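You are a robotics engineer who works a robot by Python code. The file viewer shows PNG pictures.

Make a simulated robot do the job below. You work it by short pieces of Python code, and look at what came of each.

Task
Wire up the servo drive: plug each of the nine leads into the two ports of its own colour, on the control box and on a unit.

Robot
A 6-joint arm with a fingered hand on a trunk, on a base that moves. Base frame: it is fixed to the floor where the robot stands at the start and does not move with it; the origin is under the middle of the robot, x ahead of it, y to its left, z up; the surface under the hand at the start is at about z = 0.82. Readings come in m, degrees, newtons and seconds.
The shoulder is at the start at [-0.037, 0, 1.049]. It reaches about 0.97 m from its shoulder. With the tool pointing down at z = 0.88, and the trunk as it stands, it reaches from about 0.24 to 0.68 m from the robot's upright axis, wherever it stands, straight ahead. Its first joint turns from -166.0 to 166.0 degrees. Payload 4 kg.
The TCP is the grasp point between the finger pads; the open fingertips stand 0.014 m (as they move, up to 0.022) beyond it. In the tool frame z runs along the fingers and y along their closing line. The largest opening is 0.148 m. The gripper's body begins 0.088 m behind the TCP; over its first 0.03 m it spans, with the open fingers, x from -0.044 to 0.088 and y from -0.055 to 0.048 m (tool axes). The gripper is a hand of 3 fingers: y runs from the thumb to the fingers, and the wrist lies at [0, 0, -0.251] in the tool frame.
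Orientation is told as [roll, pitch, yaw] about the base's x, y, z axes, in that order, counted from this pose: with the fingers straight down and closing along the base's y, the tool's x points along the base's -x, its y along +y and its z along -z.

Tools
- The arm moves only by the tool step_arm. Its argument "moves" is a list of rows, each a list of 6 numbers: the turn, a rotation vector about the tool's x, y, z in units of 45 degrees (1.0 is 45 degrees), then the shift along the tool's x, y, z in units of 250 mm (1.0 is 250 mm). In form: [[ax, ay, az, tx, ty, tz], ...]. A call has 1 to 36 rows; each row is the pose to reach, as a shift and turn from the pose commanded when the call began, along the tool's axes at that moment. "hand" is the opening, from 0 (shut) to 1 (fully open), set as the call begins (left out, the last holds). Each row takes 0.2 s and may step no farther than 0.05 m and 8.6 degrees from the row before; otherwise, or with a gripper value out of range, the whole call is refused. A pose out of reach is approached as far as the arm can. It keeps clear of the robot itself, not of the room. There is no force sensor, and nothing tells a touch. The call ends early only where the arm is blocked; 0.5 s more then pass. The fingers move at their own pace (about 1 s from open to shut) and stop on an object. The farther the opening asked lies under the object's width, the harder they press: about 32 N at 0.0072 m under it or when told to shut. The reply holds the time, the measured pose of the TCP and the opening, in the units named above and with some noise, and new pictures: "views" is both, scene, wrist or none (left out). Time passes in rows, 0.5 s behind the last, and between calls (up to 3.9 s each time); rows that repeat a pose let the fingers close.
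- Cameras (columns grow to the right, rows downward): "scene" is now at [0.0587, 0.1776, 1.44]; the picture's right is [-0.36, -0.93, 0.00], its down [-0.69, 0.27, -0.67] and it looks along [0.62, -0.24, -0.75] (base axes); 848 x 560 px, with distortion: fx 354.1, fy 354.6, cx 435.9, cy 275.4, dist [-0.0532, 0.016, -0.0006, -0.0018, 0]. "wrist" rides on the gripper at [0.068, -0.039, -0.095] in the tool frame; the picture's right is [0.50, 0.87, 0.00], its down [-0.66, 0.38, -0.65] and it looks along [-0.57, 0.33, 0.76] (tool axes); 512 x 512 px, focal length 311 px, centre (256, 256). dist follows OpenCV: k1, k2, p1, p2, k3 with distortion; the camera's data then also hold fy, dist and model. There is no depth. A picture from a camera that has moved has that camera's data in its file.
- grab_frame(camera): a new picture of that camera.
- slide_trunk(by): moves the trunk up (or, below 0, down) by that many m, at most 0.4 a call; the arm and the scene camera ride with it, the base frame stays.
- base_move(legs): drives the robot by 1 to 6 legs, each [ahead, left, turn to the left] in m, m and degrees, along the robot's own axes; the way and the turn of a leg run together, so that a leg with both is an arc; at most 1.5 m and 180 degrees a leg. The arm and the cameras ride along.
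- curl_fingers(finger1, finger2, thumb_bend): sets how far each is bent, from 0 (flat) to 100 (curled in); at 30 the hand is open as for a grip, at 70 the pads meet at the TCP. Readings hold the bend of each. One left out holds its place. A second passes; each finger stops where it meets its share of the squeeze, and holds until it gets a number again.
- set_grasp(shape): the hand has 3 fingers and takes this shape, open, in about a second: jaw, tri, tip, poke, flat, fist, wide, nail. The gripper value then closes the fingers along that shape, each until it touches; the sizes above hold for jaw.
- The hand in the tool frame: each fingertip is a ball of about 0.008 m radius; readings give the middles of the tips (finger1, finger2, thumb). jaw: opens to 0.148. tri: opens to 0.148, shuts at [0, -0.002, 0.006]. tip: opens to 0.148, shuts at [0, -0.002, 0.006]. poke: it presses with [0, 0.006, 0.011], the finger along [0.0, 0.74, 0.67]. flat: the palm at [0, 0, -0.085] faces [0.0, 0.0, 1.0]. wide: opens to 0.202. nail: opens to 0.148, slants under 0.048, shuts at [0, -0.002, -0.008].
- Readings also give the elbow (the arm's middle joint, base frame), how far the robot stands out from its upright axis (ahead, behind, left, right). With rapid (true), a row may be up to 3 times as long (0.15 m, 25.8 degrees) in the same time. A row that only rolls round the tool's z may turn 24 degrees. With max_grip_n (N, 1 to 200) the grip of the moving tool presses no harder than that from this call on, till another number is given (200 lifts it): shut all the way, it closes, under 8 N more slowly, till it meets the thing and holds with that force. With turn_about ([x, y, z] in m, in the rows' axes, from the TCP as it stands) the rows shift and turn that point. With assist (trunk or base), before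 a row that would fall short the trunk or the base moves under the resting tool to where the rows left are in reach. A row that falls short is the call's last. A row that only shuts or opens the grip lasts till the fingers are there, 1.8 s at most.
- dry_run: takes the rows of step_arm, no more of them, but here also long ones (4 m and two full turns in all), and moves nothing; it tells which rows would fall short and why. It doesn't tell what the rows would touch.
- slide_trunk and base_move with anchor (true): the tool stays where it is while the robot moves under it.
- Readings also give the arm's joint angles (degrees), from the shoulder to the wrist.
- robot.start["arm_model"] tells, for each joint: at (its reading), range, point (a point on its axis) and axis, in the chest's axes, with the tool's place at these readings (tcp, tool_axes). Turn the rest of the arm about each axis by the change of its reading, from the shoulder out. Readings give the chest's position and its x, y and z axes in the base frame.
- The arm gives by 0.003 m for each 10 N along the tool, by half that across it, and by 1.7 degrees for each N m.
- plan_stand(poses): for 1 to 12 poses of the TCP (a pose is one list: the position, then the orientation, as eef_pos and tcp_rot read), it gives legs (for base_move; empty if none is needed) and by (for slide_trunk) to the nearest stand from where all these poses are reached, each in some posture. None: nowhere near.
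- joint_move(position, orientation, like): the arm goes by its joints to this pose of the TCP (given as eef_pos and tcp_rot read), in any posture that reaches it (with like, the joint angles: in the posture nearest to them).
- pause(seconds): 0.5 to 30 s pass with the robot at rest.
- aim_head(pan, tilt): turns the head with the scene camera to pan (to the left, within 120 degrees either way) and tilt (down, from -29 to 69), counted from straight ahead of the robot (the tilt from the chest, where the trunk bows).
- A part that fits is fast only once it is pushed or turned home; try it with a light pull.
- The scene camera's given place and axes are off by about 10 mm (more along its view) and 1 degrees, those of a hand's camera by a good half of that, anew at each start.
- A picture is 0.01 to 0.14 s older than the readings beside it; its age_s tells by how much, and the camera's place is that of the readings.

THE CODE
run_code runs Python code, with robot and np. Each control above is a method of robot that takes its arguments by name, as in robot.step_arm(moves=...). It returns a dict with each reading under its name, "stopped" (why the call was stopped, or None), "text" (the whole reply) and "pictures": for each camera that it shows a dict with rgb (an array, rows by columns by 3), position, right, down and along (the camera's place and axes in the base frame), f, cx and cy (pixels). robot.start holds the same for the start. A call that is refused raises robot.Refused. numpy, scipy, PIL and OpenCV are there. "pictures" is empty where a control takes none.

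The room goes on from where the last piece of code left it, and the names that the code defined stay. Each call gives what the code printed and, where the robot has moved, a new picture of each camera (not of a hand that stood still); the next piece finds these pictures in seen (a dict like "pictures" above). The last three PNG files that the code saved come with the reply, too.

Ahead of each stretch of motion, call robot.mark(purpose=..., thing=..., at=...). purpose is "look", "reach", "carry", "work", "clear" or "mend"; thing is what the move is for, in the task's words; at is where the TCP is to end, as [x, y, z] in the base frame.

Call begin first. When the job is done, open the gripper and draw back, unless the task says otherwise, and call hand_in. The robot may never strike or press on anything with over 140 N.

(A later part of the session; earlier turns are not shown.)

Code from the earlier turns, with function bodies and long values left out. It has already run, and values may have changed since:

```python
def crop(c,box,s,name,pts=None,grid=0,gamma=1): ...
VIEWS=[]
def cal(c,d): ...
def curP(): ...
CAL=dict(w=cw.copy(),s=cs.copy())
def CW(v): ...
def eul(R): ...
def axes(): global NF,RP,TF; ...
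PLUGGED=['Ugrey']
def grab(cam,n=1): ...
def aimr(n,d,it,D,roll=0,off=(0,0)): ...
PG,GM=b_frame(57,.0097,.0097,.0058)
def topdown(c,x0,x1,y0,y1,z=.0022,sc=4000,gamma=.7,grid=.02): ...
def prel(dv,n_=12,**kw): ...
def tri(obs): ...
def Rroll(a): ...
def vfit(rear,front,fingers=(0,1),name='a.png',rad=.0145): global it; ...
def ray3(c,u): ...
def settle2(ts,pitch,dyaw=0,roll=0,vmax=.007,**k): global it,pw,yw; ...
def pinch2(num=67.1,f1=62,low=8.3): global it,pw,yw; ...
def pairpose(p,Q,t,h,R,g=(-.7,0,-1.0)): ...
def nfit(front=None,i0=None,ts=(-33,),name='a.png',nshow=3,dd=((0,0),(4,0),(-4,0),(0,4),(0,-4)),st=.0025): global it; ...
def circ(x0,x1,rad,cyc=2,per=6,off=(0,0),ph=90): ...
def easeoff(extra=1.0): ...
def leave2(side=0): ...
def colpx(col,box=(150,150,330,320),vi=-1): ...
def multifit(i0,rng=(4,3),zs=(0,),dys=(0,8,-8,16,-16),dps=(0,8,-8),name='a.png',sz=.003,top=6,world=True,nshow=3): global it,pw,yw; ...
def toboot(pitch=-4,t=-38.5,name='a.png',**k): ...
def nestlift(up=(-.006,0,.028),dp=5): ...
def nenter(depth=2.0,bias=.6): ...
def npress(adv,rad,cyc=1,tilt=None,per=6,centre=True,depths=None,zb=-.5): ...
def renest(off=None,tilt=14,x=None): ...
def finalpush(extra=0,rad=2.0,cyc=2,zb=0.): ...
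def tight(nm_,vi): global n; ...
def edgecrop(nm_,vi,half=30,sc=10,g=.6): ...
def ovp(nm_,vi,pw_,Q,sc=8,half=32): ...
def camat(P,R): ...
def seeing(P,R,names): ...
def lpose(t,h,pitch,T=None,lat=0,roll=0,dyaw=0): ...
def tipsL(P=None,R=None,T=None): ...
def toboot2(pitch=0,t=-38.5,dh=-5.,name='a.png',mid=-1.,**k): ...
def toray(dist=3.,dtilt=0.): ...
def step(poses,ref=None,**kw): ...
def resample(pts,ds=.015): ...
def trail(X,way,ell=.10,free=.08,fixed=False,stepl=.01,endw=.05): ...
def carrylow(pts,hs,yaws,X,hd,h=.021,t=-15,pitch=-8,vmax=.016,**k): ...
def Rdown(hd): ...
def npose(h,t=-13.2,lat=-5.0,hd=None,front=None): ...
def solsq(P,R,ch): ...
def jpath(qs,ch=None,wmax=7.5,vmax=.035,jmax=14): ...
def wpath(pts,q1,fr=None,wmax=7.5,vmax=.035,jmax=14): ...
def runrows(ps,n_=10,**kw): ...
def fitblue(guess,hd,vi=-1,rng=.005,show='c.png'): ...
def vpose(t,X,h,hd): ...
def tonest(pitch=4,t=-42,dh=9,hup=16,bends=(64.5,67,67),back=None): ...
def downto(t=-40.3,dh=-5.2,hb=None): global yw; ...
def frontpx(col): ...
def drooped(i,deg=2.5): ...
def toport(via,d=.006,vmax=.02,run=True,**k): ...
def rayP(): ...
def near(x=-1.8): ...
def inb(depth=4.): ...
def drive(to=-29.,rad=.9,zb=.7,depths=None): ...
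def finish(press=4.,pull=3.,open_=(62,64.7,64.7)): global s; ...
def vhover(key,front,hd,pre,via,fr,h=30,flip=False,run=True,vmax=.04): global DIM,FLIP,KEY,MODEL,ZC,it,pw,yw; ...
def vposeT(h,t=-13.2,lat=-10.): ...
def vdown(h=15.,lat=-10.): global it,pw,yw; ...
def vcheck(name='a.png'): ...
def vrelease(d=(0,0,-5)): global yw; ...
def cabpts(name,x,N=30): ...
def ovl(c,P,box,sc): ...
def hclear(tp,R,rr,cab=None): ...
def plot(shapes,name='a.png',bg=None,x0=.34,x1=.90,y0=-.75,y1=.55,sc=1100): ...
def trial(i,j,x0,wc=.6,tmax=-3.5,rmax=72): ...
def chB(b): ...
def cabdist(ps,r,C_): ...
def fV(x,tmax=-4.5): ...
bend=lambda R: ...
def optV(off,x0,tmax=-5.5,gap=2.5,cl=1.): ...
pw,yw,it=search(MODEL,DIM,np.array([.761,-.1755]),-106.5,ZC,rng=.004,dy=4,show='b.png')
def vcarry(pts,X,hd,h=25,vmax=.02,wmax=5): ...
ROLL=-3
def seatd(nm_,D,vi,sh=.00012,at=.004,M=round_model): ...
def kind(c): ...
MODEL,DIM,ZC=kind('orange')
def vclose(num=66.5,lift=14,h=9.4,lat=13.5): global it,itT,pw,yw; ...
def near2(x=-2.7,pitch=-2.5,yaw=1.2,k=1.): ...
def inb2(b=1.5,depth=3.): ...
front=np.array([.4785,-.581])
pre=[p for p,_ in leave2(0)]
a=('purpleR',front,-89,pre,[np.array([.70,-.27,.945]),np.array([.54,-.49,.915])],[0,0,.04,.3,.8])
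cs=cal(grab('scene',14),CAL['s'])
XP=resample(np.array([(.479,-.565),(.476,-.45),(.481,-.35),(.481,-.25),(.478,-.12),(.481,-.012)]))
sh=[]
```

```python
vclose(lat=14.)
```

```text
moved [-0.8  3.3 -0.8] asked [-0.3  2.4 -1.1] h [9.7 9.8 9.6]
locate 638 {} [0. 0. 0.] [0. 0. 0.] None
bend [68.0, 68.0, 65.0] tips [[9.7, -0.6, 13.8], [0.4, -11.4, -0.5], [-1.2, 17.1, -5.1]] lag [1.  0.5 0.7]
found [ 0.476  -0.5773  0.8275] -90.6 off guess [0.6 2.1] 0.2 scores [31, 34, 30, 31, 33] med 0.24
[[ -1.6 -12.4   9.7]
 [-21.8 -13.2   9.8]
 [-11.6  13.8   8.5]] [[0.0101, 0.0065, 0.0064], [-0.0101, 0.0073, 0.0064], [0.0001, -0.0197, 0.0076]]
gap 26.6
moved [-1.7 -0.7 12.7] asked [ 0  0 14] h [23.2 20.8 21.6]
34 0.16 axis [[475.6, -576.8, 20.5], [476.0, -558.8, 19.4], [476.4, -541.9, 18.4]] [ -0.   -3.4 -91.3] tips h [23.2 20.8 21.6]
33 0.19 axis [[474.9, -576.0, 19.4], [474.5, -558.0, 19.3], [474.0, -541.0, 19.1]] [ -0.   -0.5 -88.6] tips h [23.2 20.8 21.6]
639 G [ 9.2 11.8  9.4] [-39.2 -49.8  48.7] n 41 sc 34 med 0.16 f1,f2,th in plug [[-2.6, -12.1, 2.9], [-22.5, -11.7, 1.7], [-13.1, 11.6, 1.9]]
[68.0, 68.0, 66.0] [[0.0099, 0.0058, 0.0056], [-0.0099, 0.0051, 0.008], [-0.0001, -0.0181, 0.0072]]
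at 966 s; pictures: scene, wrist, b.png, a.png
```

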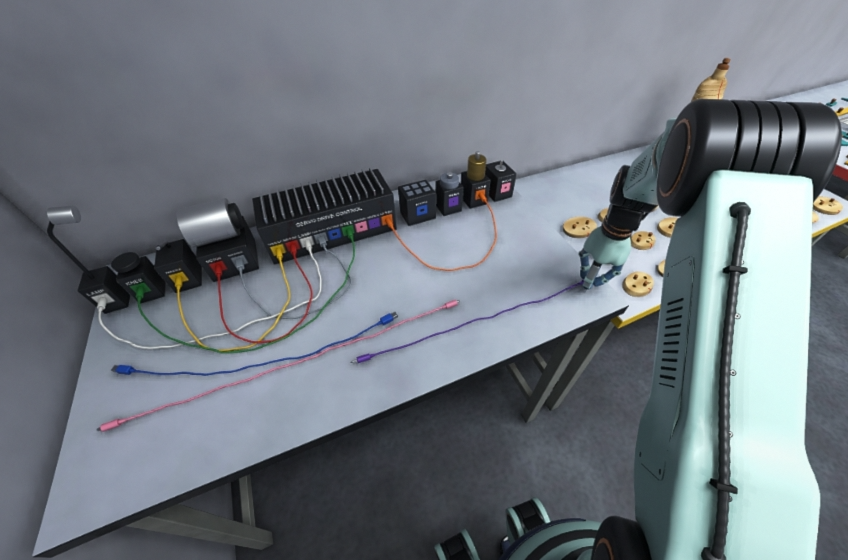

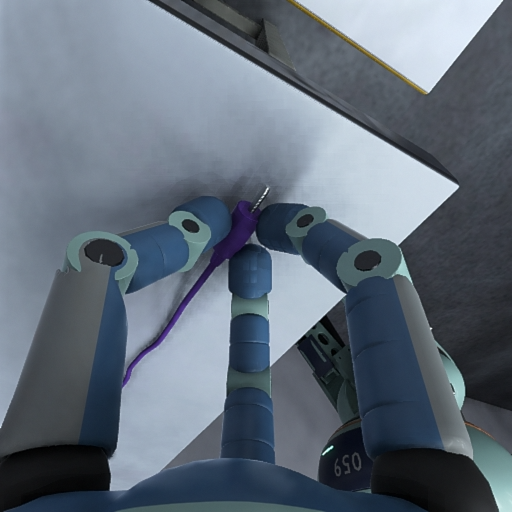

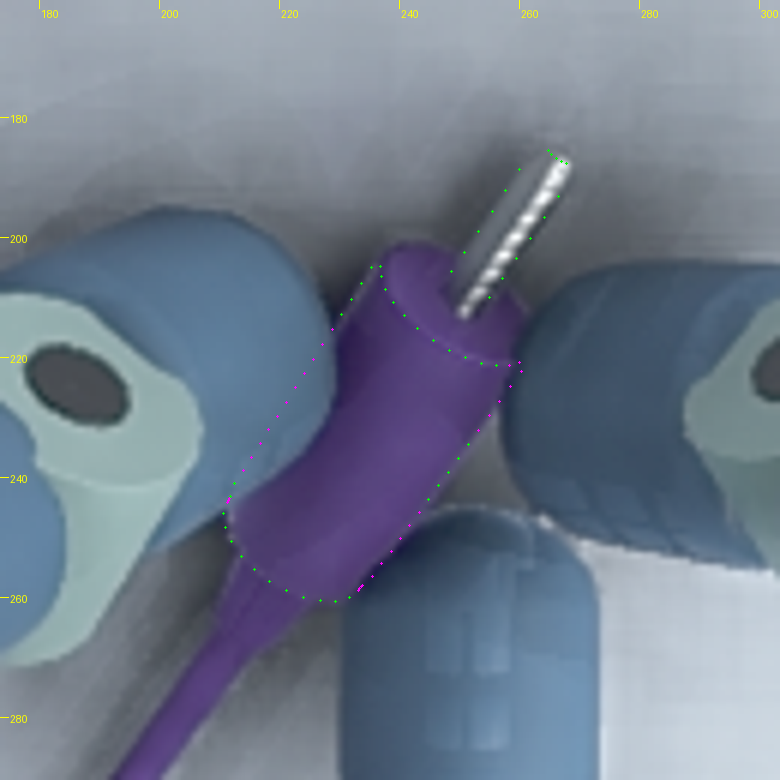

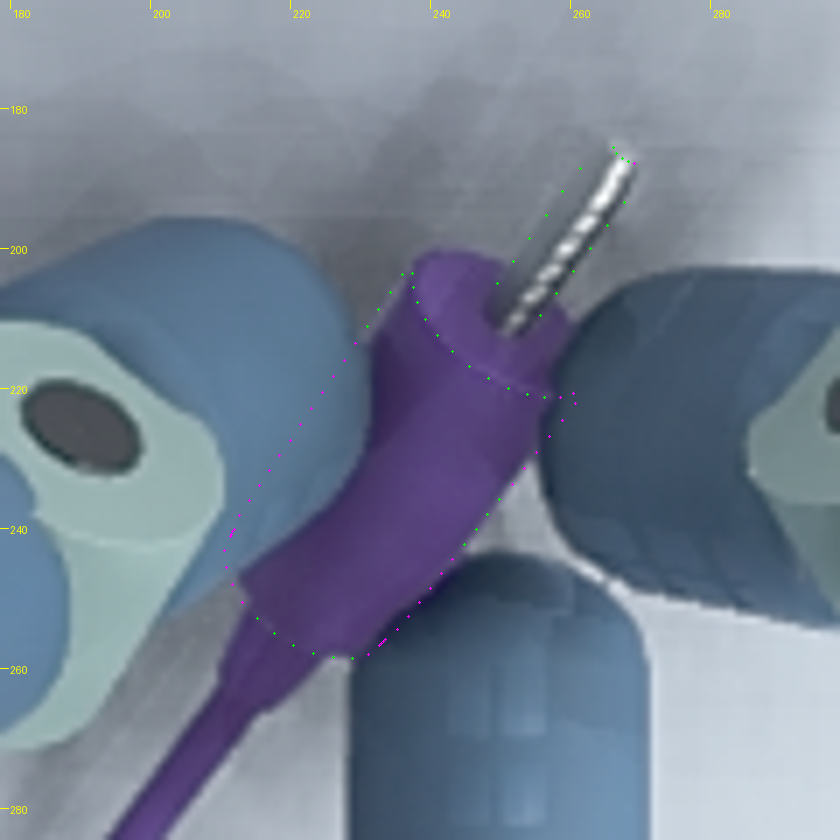

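```python
vcarry([(.497,-.552,26,-70),(.53,-.51,28,-36),(.572,-.425,28,8),(.61,-.378,25,20)],(.640,-.358),18,h=20,vmax=.02)
topdown(CW(VIEWS[-1]),.58,.70,-.43,-.29,z=.0022,sc=6000,grid=.01).save('b.png')
```

```text
clearance mm: {}
27 rows; q min [15. 43. 63.  3. 47. 51.] max [ 39.  51.  83.   8.  58. 136.] err 0.0
locate 640 {} [0. 0. 0.] [0. 0. 0.] None
miss mm [ 1.6 -2.4  2.2] deg [0.1 0.2 0. ] lag [ 1.6 -2.4  2.2] bend [68.0, 68.0, 66.0] tips [[8.7, -0.1, 13.8], [1.2, -9.4, -2.2], [-1.2, 15.6, -4.4]]
33 0.21 axis [[655.4, -356.0, 23.6], [638.3, -361.4, 22.2], [622.1, -366.6, 21.0]] [ 0.1 -4.3 17.8] tips h [25.7 23.4 24.2]
32 0.18 axis [[655.2, -356.1, 23.4], [638.1, -361.4, 22.2], [621.9, -366.5, 21.0]] [ 0.3 -3.8 17.4] tips h [25.7 23.4 24.2]
640 G [ 8.8 12.2  9.9] [-40.6 -50.1  50.5] n 42 sc 33 med 0.21 f1,f2,th in plug [[-3.1, -12.3, 2.4], [-23.1, -11.6, 1.5], [-13.4, 11.6, 1.6]]
[68.0, 68.0, 66.0] [[0.0099, 0.0058, 0.0056], [-0.0099, 0.0051, 0.008], [-0.0001, -0.0181, 0.0072]]
at 972 s; pictures: scene, wrist, a.png, b.png
```

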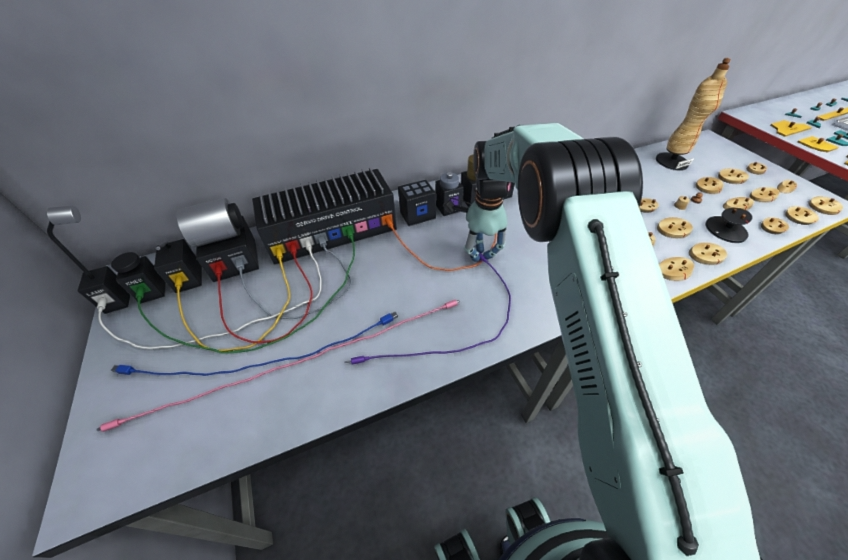

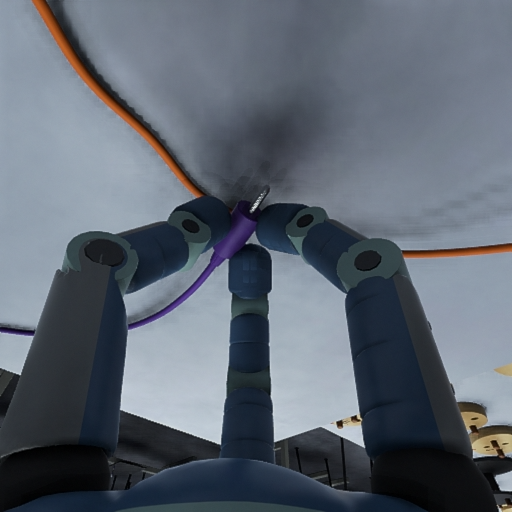

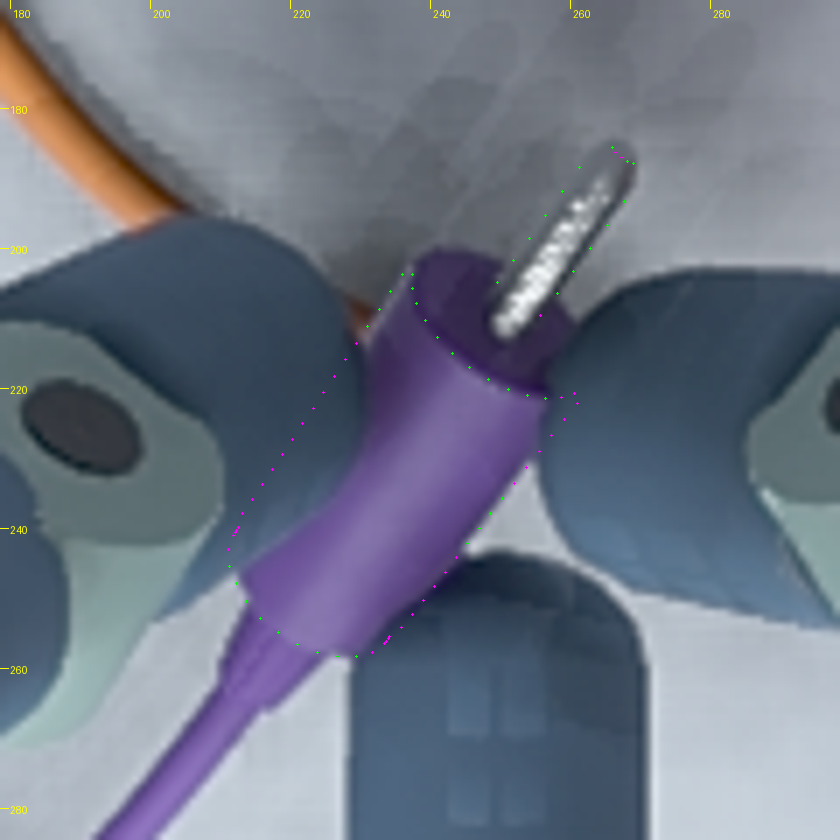

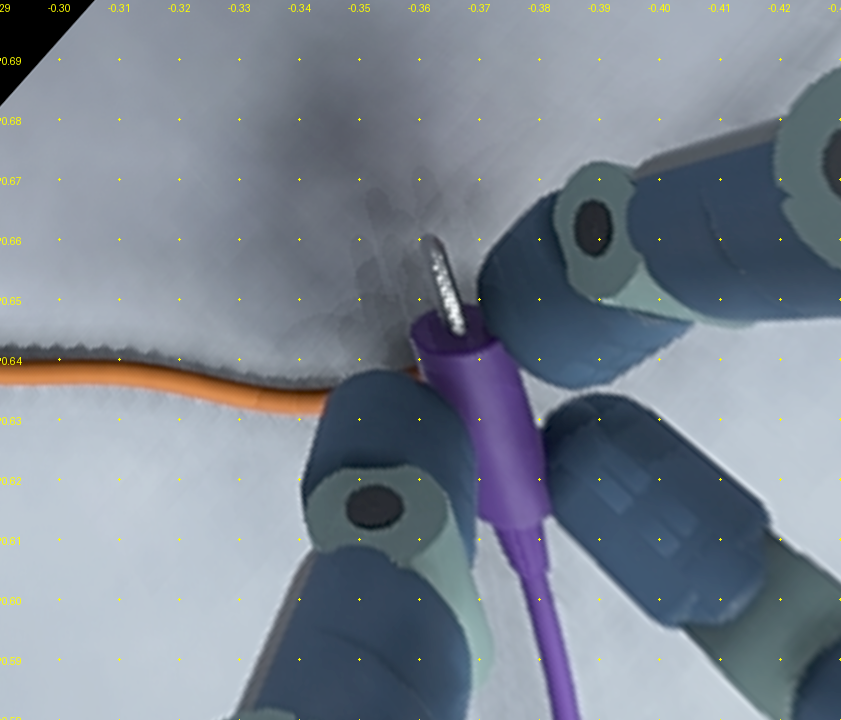

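```python
vrelease((-.5,0,-11.2));topdown(CW(VIEWS[-1]),.58,.70,-.43,-.29,z=.008,sc=6000,grid=.01).save('b.png')
```

```text
moved [  0.3   0.4 -11.5] asked [ -0.5   0.  -11.2] h [12.3 14.6 15.5]
locate 642 {} [0. 0. 0.] [0. 0. 0.] None
bend [66.0, 65.0, 60.0] tips [[10.8, -1.4, 15.7], [-0.9, -14.5, -1.8], [-4.1, 21.0, -6.4]] lag [ 0.6  0.6 -0.3]
60 0.18 axis [[652.9, -354.2, 11.3], [635.9, -360.1, 10.3], [619.9, -365.7, 9.3]] [ 0.1 -3.2 19.3] tips h [13.5 13.8 14.1]
59 0.19 axis [[653.1, -354.0, 11.6], [636.1, -360.0, 10.5], [620.1, -365.6, 9.5]] [ 0.  -3.4 19.3] tips h [13.5 13.8 14.1]
57 0.16 axis [[653.1, -353.9, 11.6], [636.1, -359.9, 10.5], [620.1, -365.6, 9.6]] [-0.  -3.3 19.5] tips h [13.5 13.8 14.1]
642 G [ 8.  13.   7.2] [-40.9 -48.3  51.1] n 74 sc 60 med 0.18 f1,f2,th in plug [[0.1, -16.8, 2.3], [-24.6, -17.1, 3.9], [-11.0, 16.2, 3.4]]
at 974 s; pictures: scene, wrist, a.png, b.png
```

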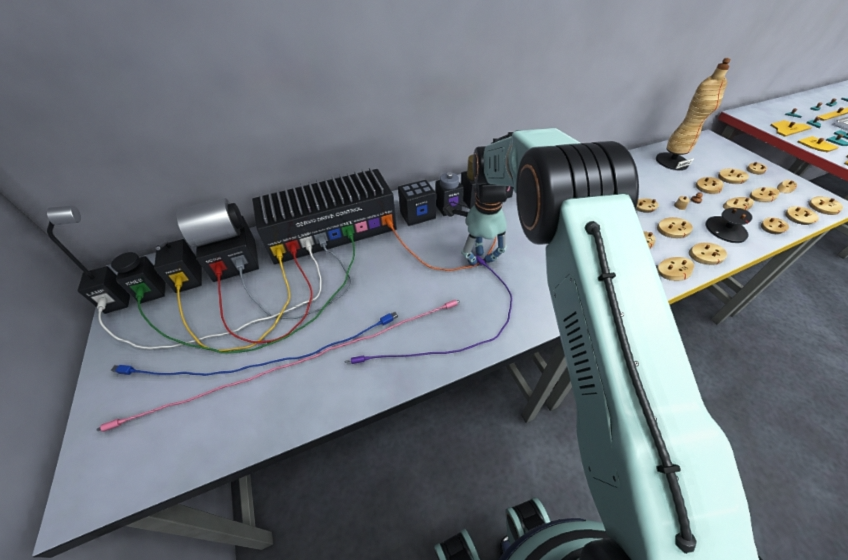

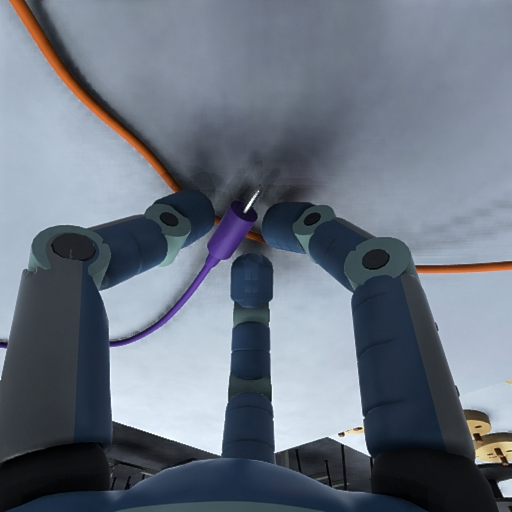

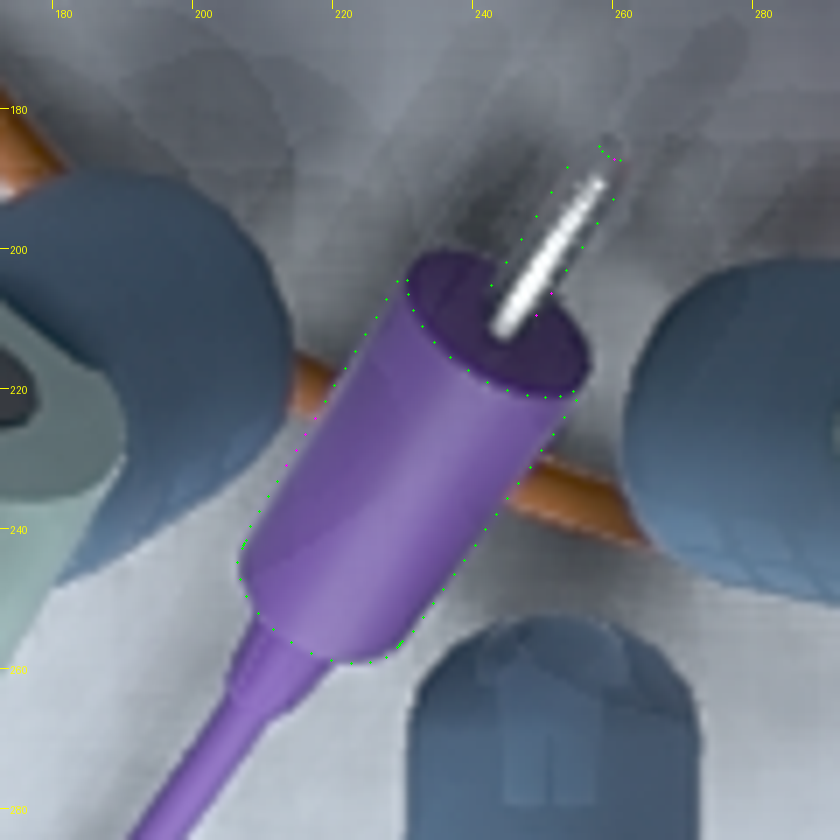

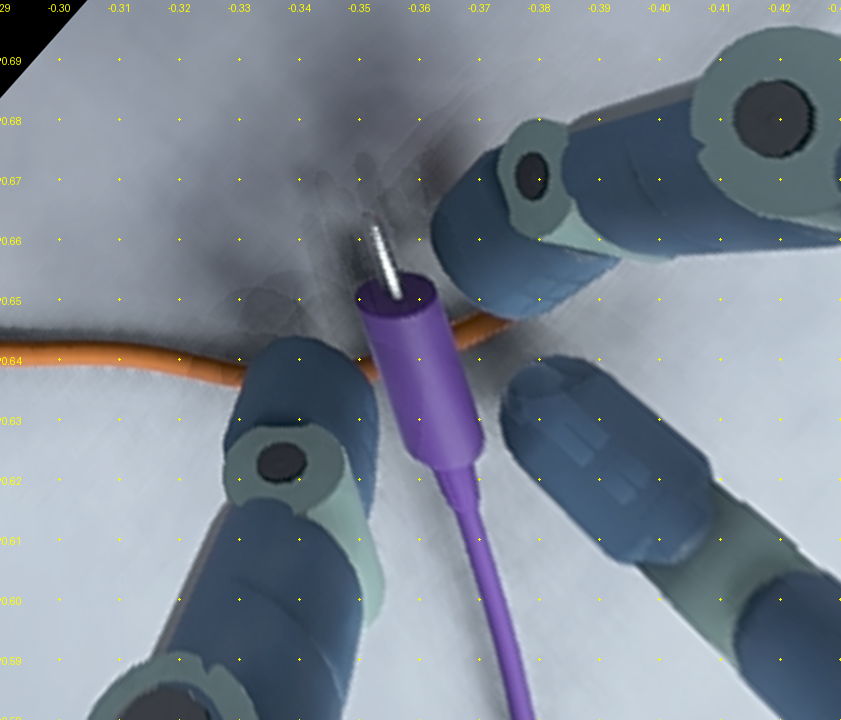

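```python
cs=cal(grab('scene',10),CAL['s']);topdown(cs,.40,.88,-.62,.12,z=.003,sc=1400).save('a.png')
crop(CW(VIEWS[-1]),(0,0,512,512),2,None,gamma=.7,grid=50).save('b.png')
print(VIEWS[-1]['r']['eef_pos'],VIEWS[-1]['r']['bend'])
```

```text
[0.6441, -0.3641, 0.84] [66.0, 65.0, 60.0]
at 974 s; pictures: a.png, b.png
```

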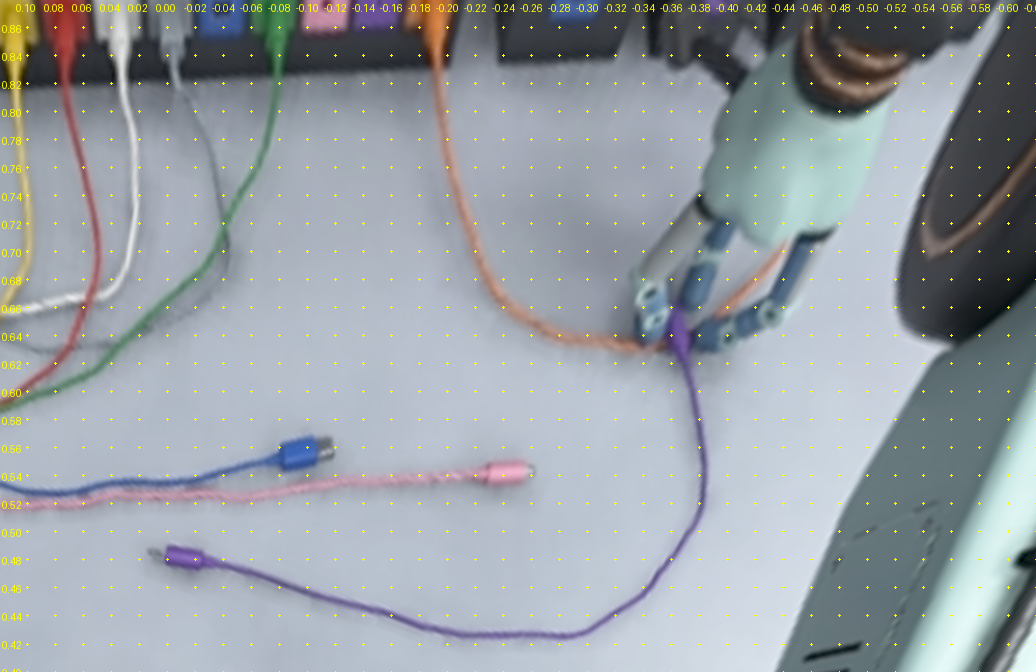

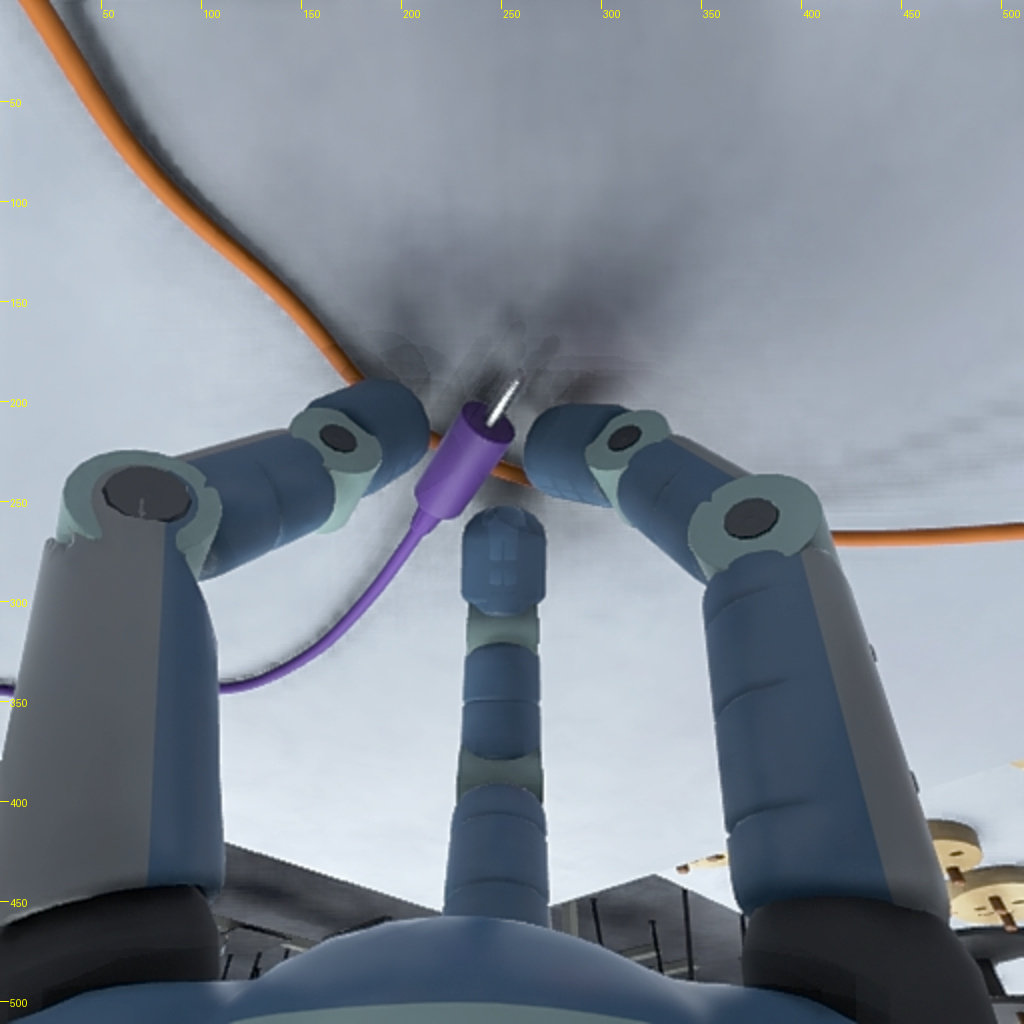

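```python
tonest(pitch=0,t=-42,dh=10)
crop(CW(VIEWS[-1]),(150,120,360,330),5,None,gamma=.6,grid=20).save('b.png')
```

```text
13 rows; q min [ 12.  34.  63. -62. -50.  56.] max [ 30.  51. 112.   2.  56.  83.]
clearance mm: {'table': (6.0, 'thtip', 12)}
miss [-0.2  0.1 -0.5] [ 0.1 -0.  -0. ] [29.7, 44.4, 0.0, 108.6, -62.0, -49.5, 83.1] fingers [66.0, 66.0, 61.0] 0.0201 [[13.4, 8.1, 6.4], [-13.5, 7.4, 6.0], [-0.3, -24.400000000000002, 5.8]]
locate 644 {} [0. 0. 0.] [0. 0. 0.] None
bend [64.0, 67.0, 67.0] tips [[13.3, -0.2, 20.1], [-1.4, -12.3, -0.7], [0.4, 11.7, -1.3]] lag [-0.2 -0.  -0.6]
61 0.18 axis [[653.3, -355.2, 9.2], [636.2, -360.8, 8.9], [620.0, -366.1, 8.7]] [ 0.3 -0.9 18.3] tips h [39.9 19.1 18.5]
61 0.19 axis [[653.2, -355.1, 9.3], [636.1, -360.8, 9.0], [619.9, -366.1, 8.8]] [ 0.2 -0.9 18.2] tips h [39.9 19.1 18.5]
61 0.18 axis [[653.1, -355.1, 9.3], [636.0, -360.7, 9.1], [619.9, -366.1, 8.8]] [ 0.2 -0.9 18.2] tips h [39.9 19.1 18.5]
644 G [ 41.4  -1.1 -10.6] [ 0.3 -0.9 -1. ] n 69 sc 61 med 0.18 f1,f2,th in plug [[-27.6, 0.6, 31.1], [-42.4, -11.9, 10.6], [-41.0, 12.1, 9.9]]
at 978 s; pictures: scene, wrist, a.png, b.png
```

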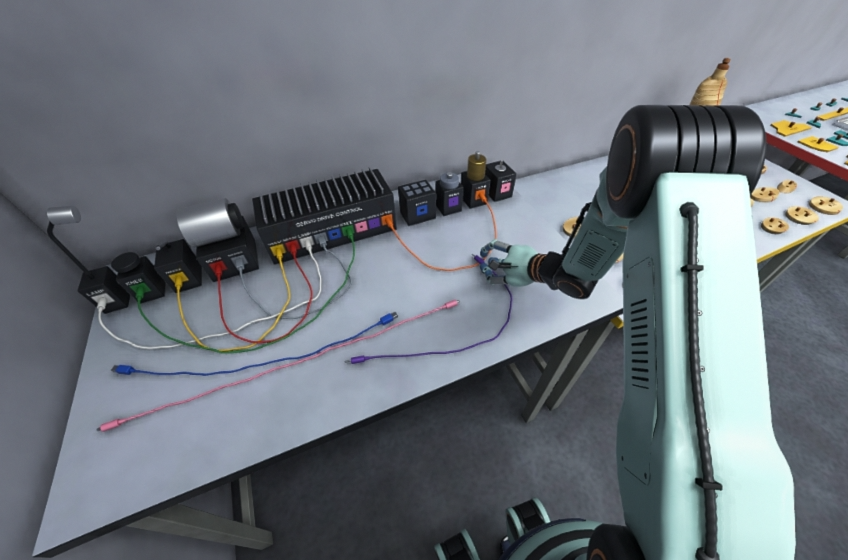

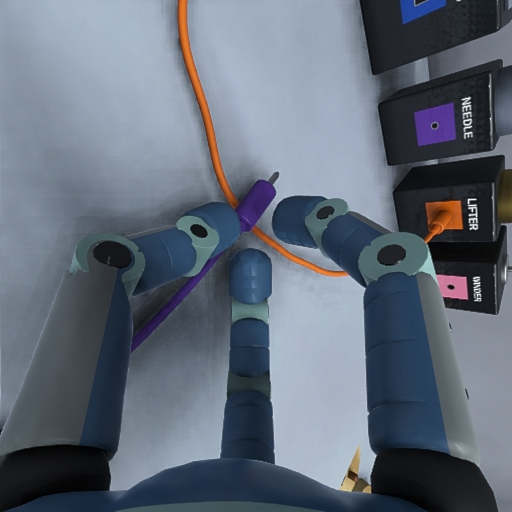

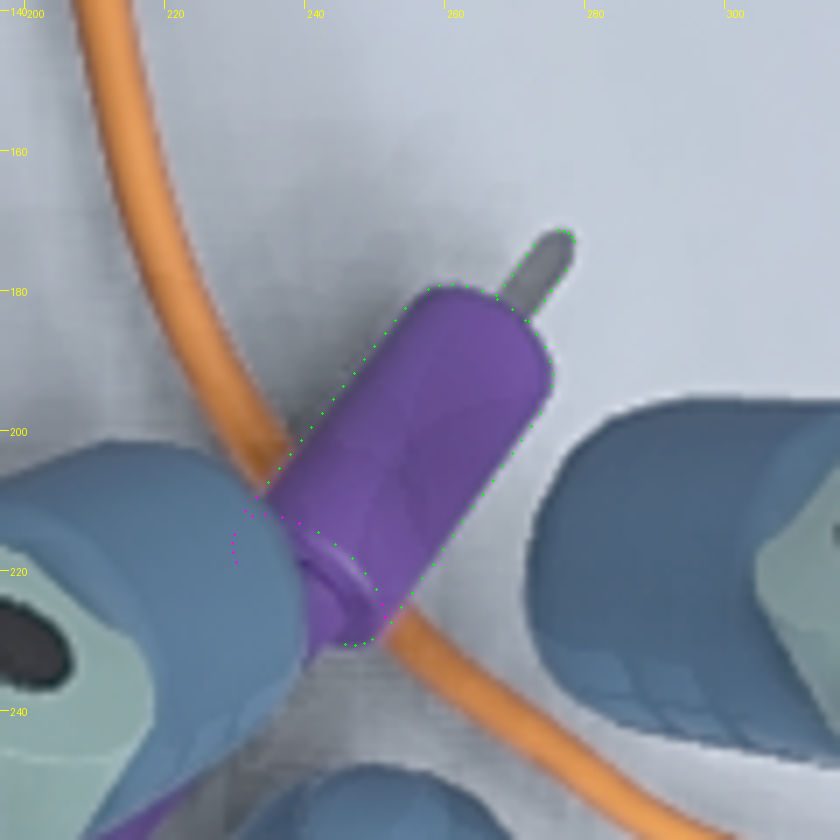

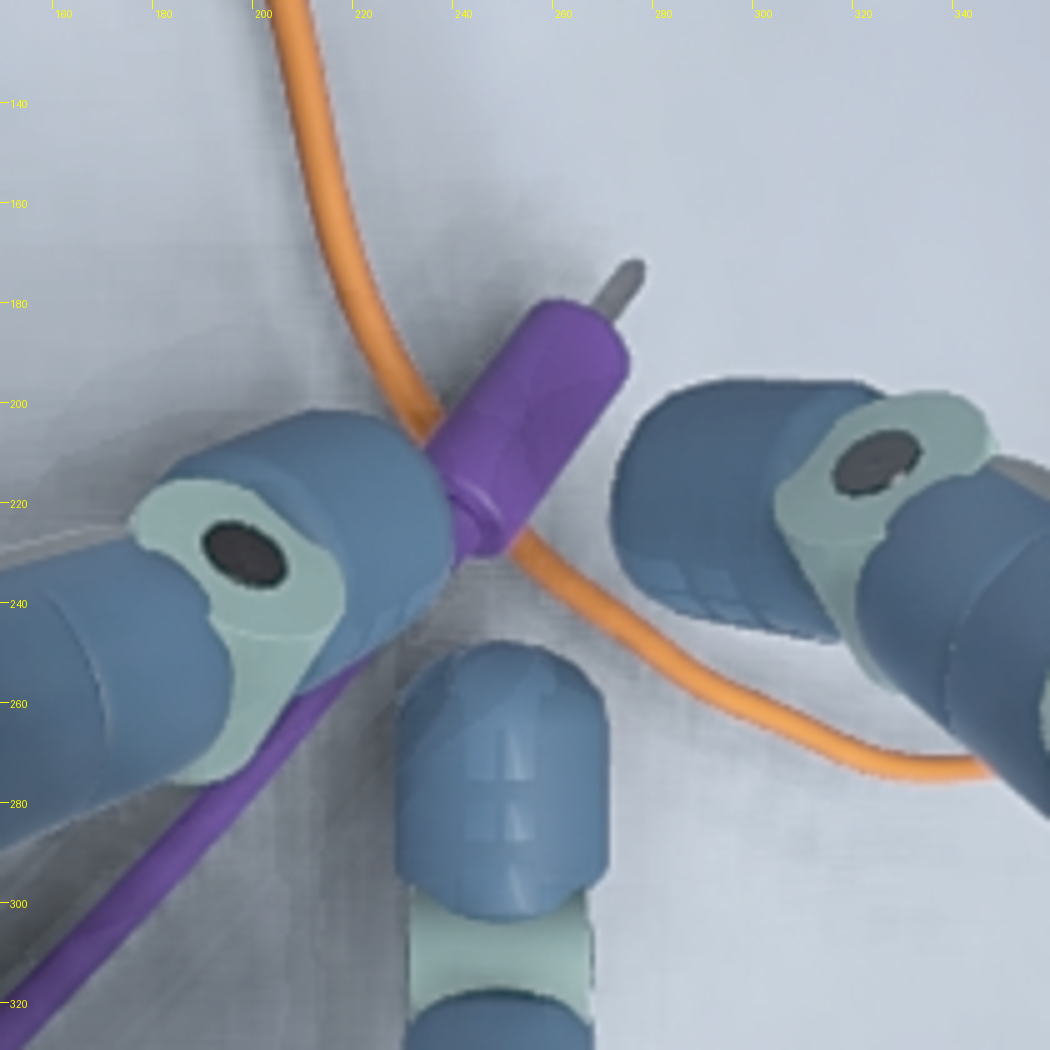

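```python
downto(t=-40.5,dh=-3.5,hb=10)
crop(CW(VIEWS[-1]),(150,120,360,330),5,None,gamma=.6,grid=20).save('b.png')
```

```text
moved [  0.2   1.7 -10.7] asked [  1.    0.3 -10.2] h [29.2  8.4  7.8]
56 0.13 axis [[653.1, -353.6, 8.6], [636.0, -359.4, 8.3], [619.9, -364.8, 7.9]] [ 0.3 -1.  18.8] tips h [29.2  8.4  7.8]
56 0.14 axis [[653.1, -353.6, 8.6], [636.1, -359.4, 8.2], [620.0, -364.9, 7.9]] [ 0.3 -1.  18.9] tips h [29.2  8.4  7.8]
645 G [41.5 -1.3 -0.5] [ 0.1 -1.  -0.6] n 67 sc 56 med 0.13 f1,f2,th in plug [[-27.9, 0.8, 21.1], [-42.8, -11.5, 0.6], [-42.4, 12.0, -0.1]]
at 978 s; pictures: scene, wrist, a.png, b.png
```

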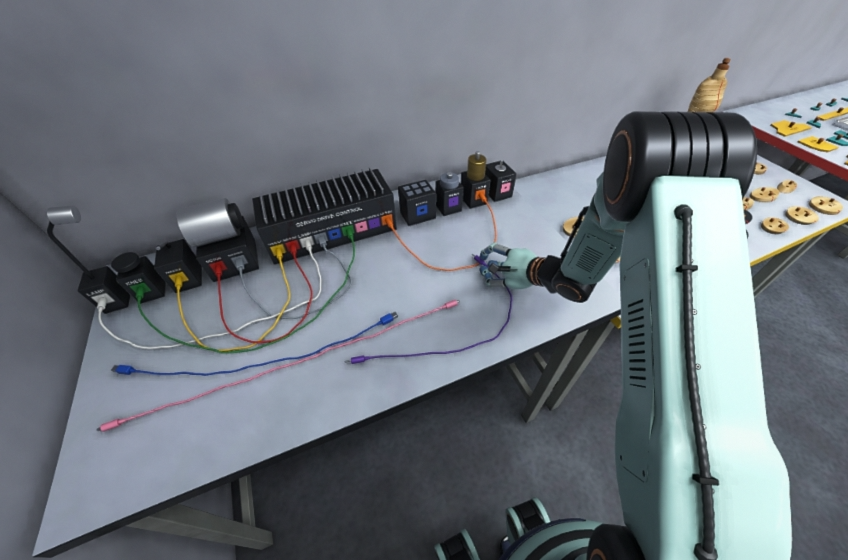

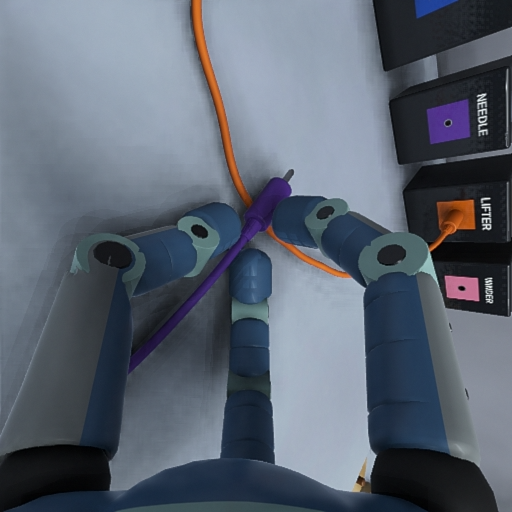

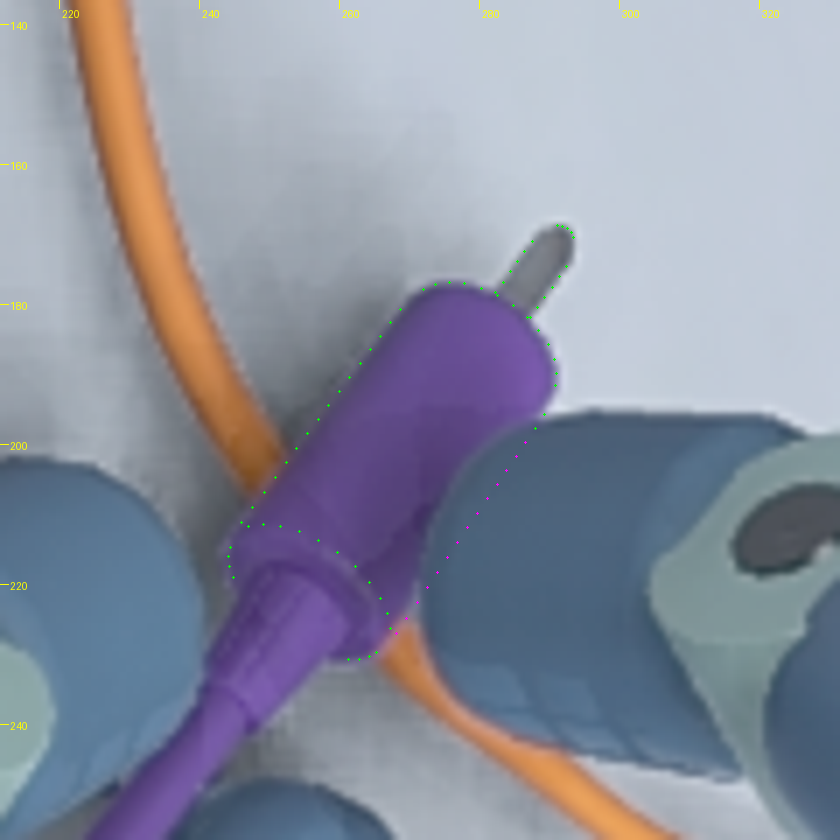

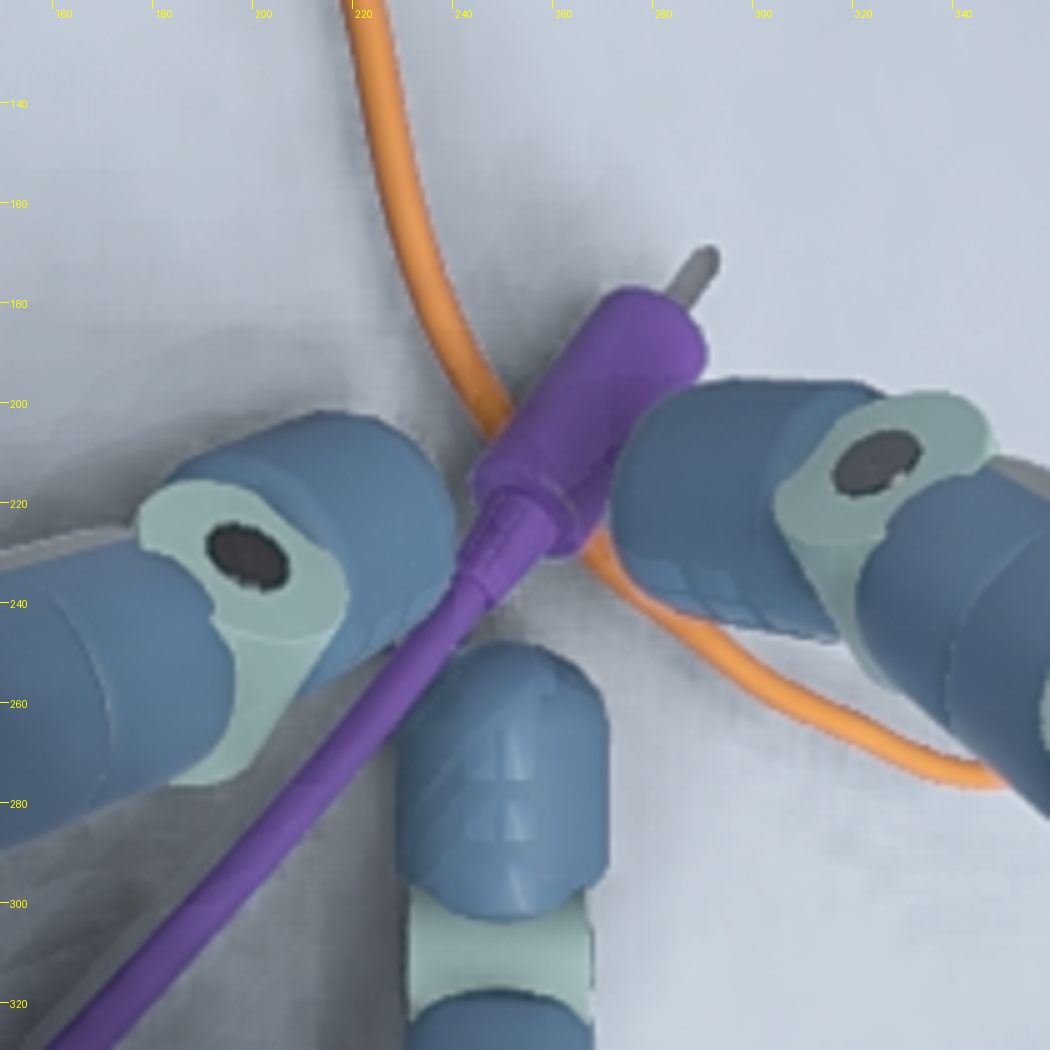

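```python
n='Upurple';ACTIVE=[n];nestlift(up=(-.002,0,.026),dp=5)
```

```text
locate 646 {} [0. 0. 0.] [0. 0. 0.] None
bend [69.0, 68.0, 70.0] tips [[8.1, -0.5, 10.1], [1.1, -10.0, -0.4], [0.7, 7.5, -0.1]] lag [-1.2  0.9 -0.7]
clearance mm: {'table': (2.6, 'f2dist', 0)}
5 rows; q min [ 30.  44. 108. -62. -56.  80.] max [ 31.  46. 110. -60. -50.  83.] err 0.0
locate 647 {} [0. 0. 0.] [0. 0. 0.] None
miss mm [ 0.1 -0.9  1. ] deg [-0.1 -0.2 -0.2] lag [ 0.1 -0.9  1. ] bend [70.0, 68.0, 70.0] tips [[7.6, 0.4, 10.3], [0.5, -9.2, -1.3], [1.1, 8.0, -1.0]]
at 981 s; pictures: scene, wrist, b.png, a.png
```

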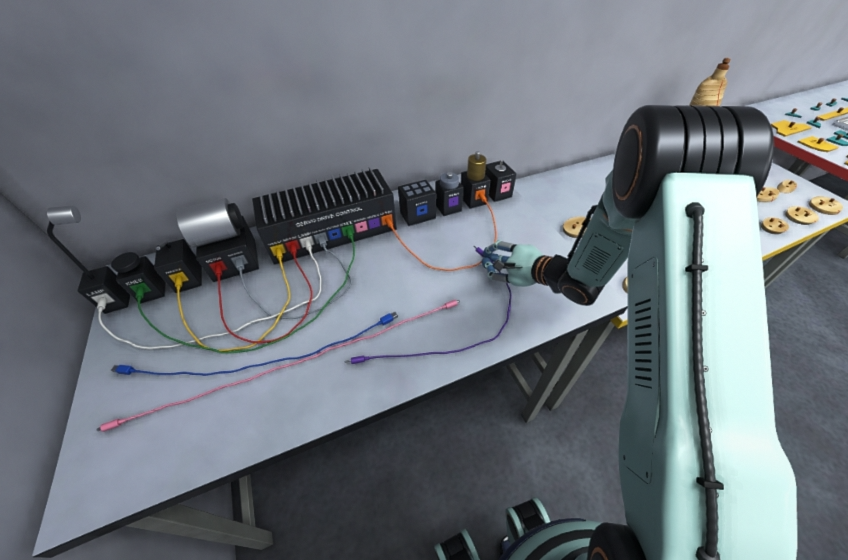

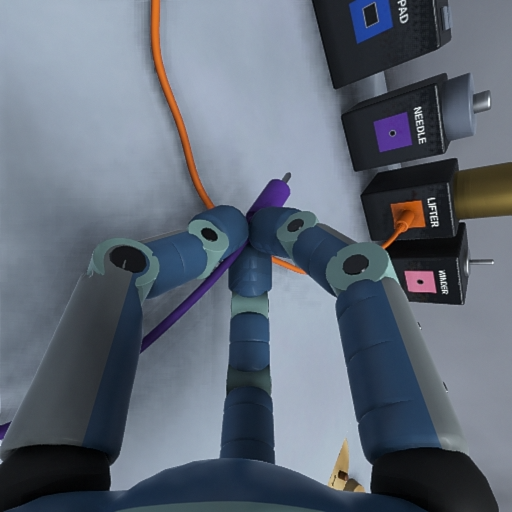

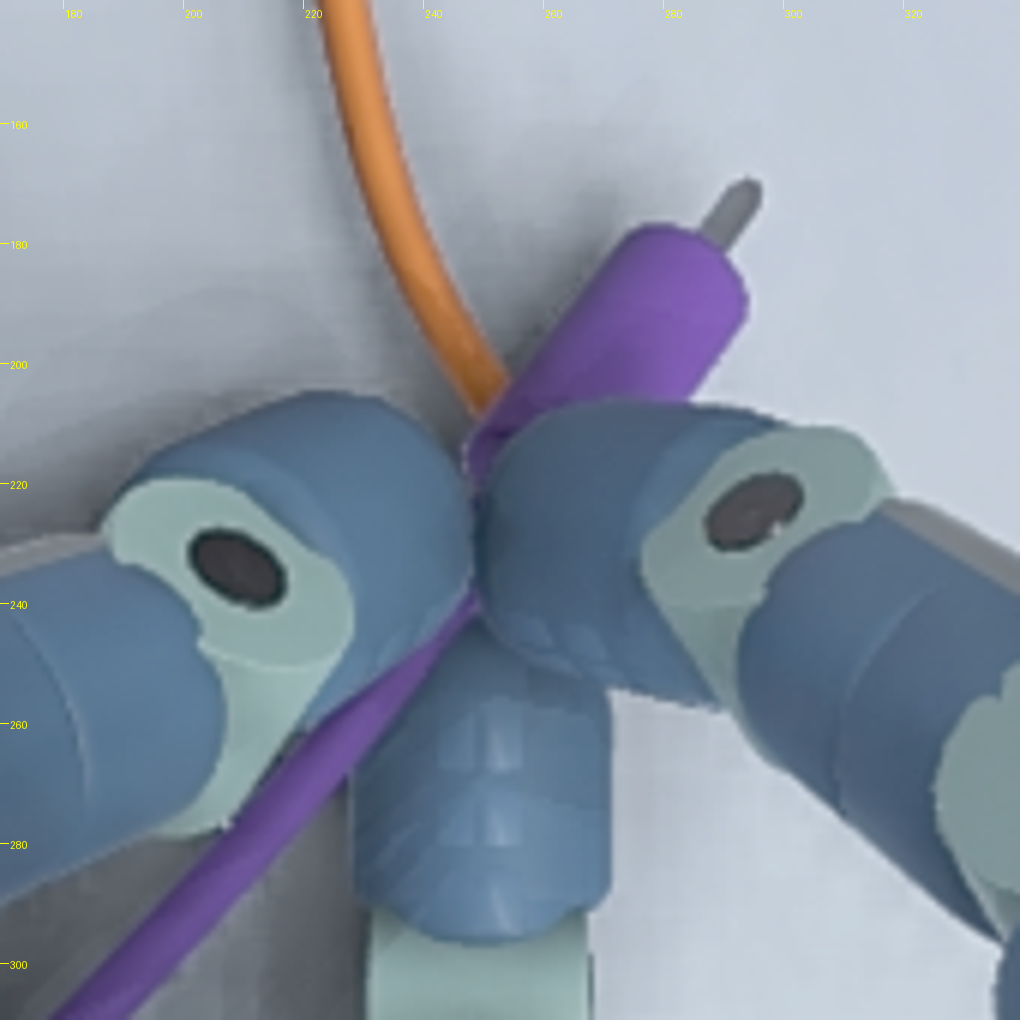

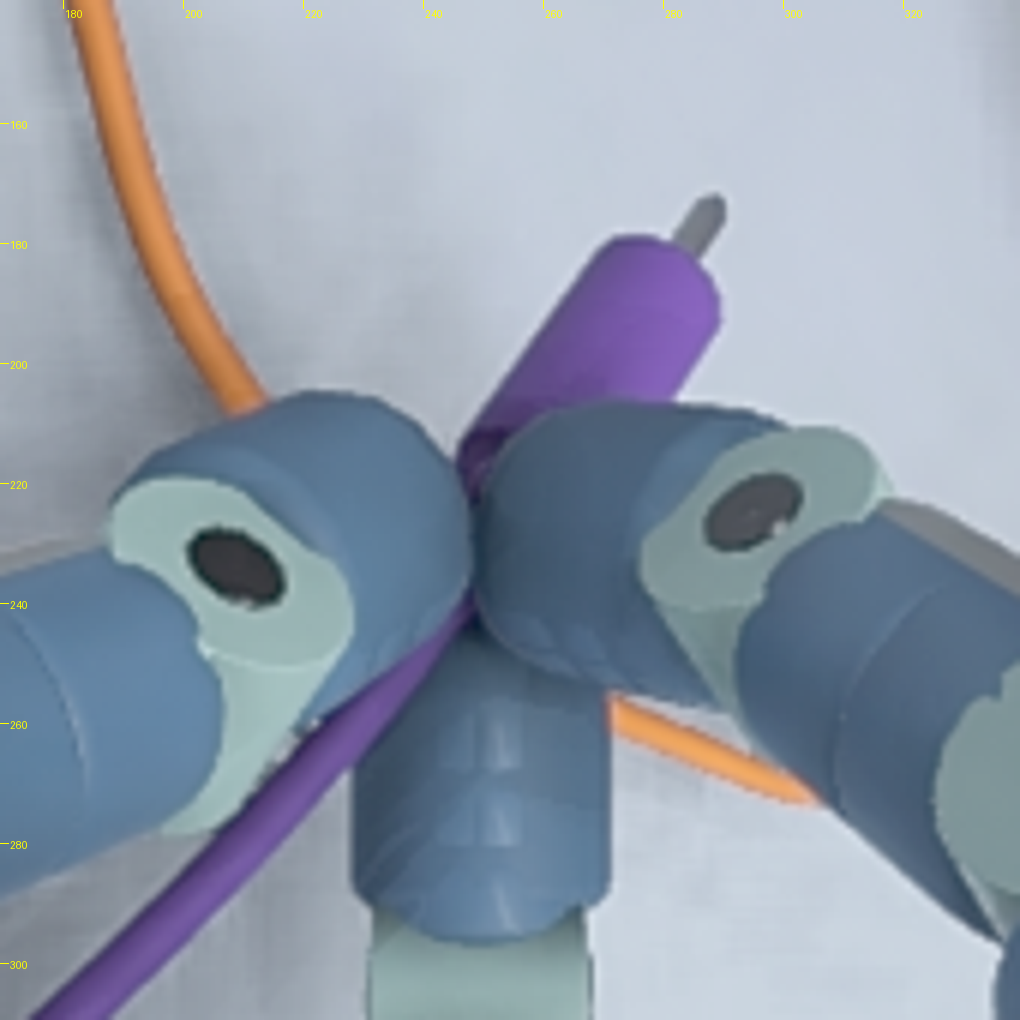

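```python
e=nfit(frontpx('purple'),ts=(-33,-35,-37,-39))
print(curP()[0])
tgt=aimr(n,.009,drooped(it),DIM,roll=ROLL);print(tgt[0],eul(RP.T@tgt[1]@GM.T))
toport([((.70,-.372,.868),.5)],d=.009,run=False)
```

```text
647 G [40.9 -2.  -1.5] [ 0.1  5.3 -3.2] n 57 sc 51 med 0.09 f1,f2,th in plug [[-34.3, 0.5, 8.7], [-39.7, -9.5, -3.5], [-40.1, 7.7, -3.2]]
647 G [40.8 -1.9 -1.5] [-0.1  5.4 -3.2] n 57 sc 51 med 0.09 f1,f2,th in plug [[-34.2, 0.4, 8.6], [-39.7, -9.5, -3.6], [-40.1, 7.7, -3.3]]
647 G [40.7 -1.9 -1.4] [-0.2  5.4 -3.2] n 57 sc 51 med 0.09 f1,f2,th in plug [[-34.1, 0.4, 8.5], [-39.6, -9.6, -3.7], [-40.0, 7.6, -3.3]]
tip vs Upurple (in, left, up) mm [-175.84   28.51   -7.15] angles [ 0.5  0.2 13.2]
[ 0.6117 -0.3678  0.8568]
[ 0.7777 -0.3763  0.8637] [-3.2 -7.7  3.7]
clearance mm: {}
11 rows; q min [ 19.  44.  84. -59. -55.  80.] max [ 31.  53. 110. -39. -37.  83.] err 0.0
at 981 s; pictures: a.png
```

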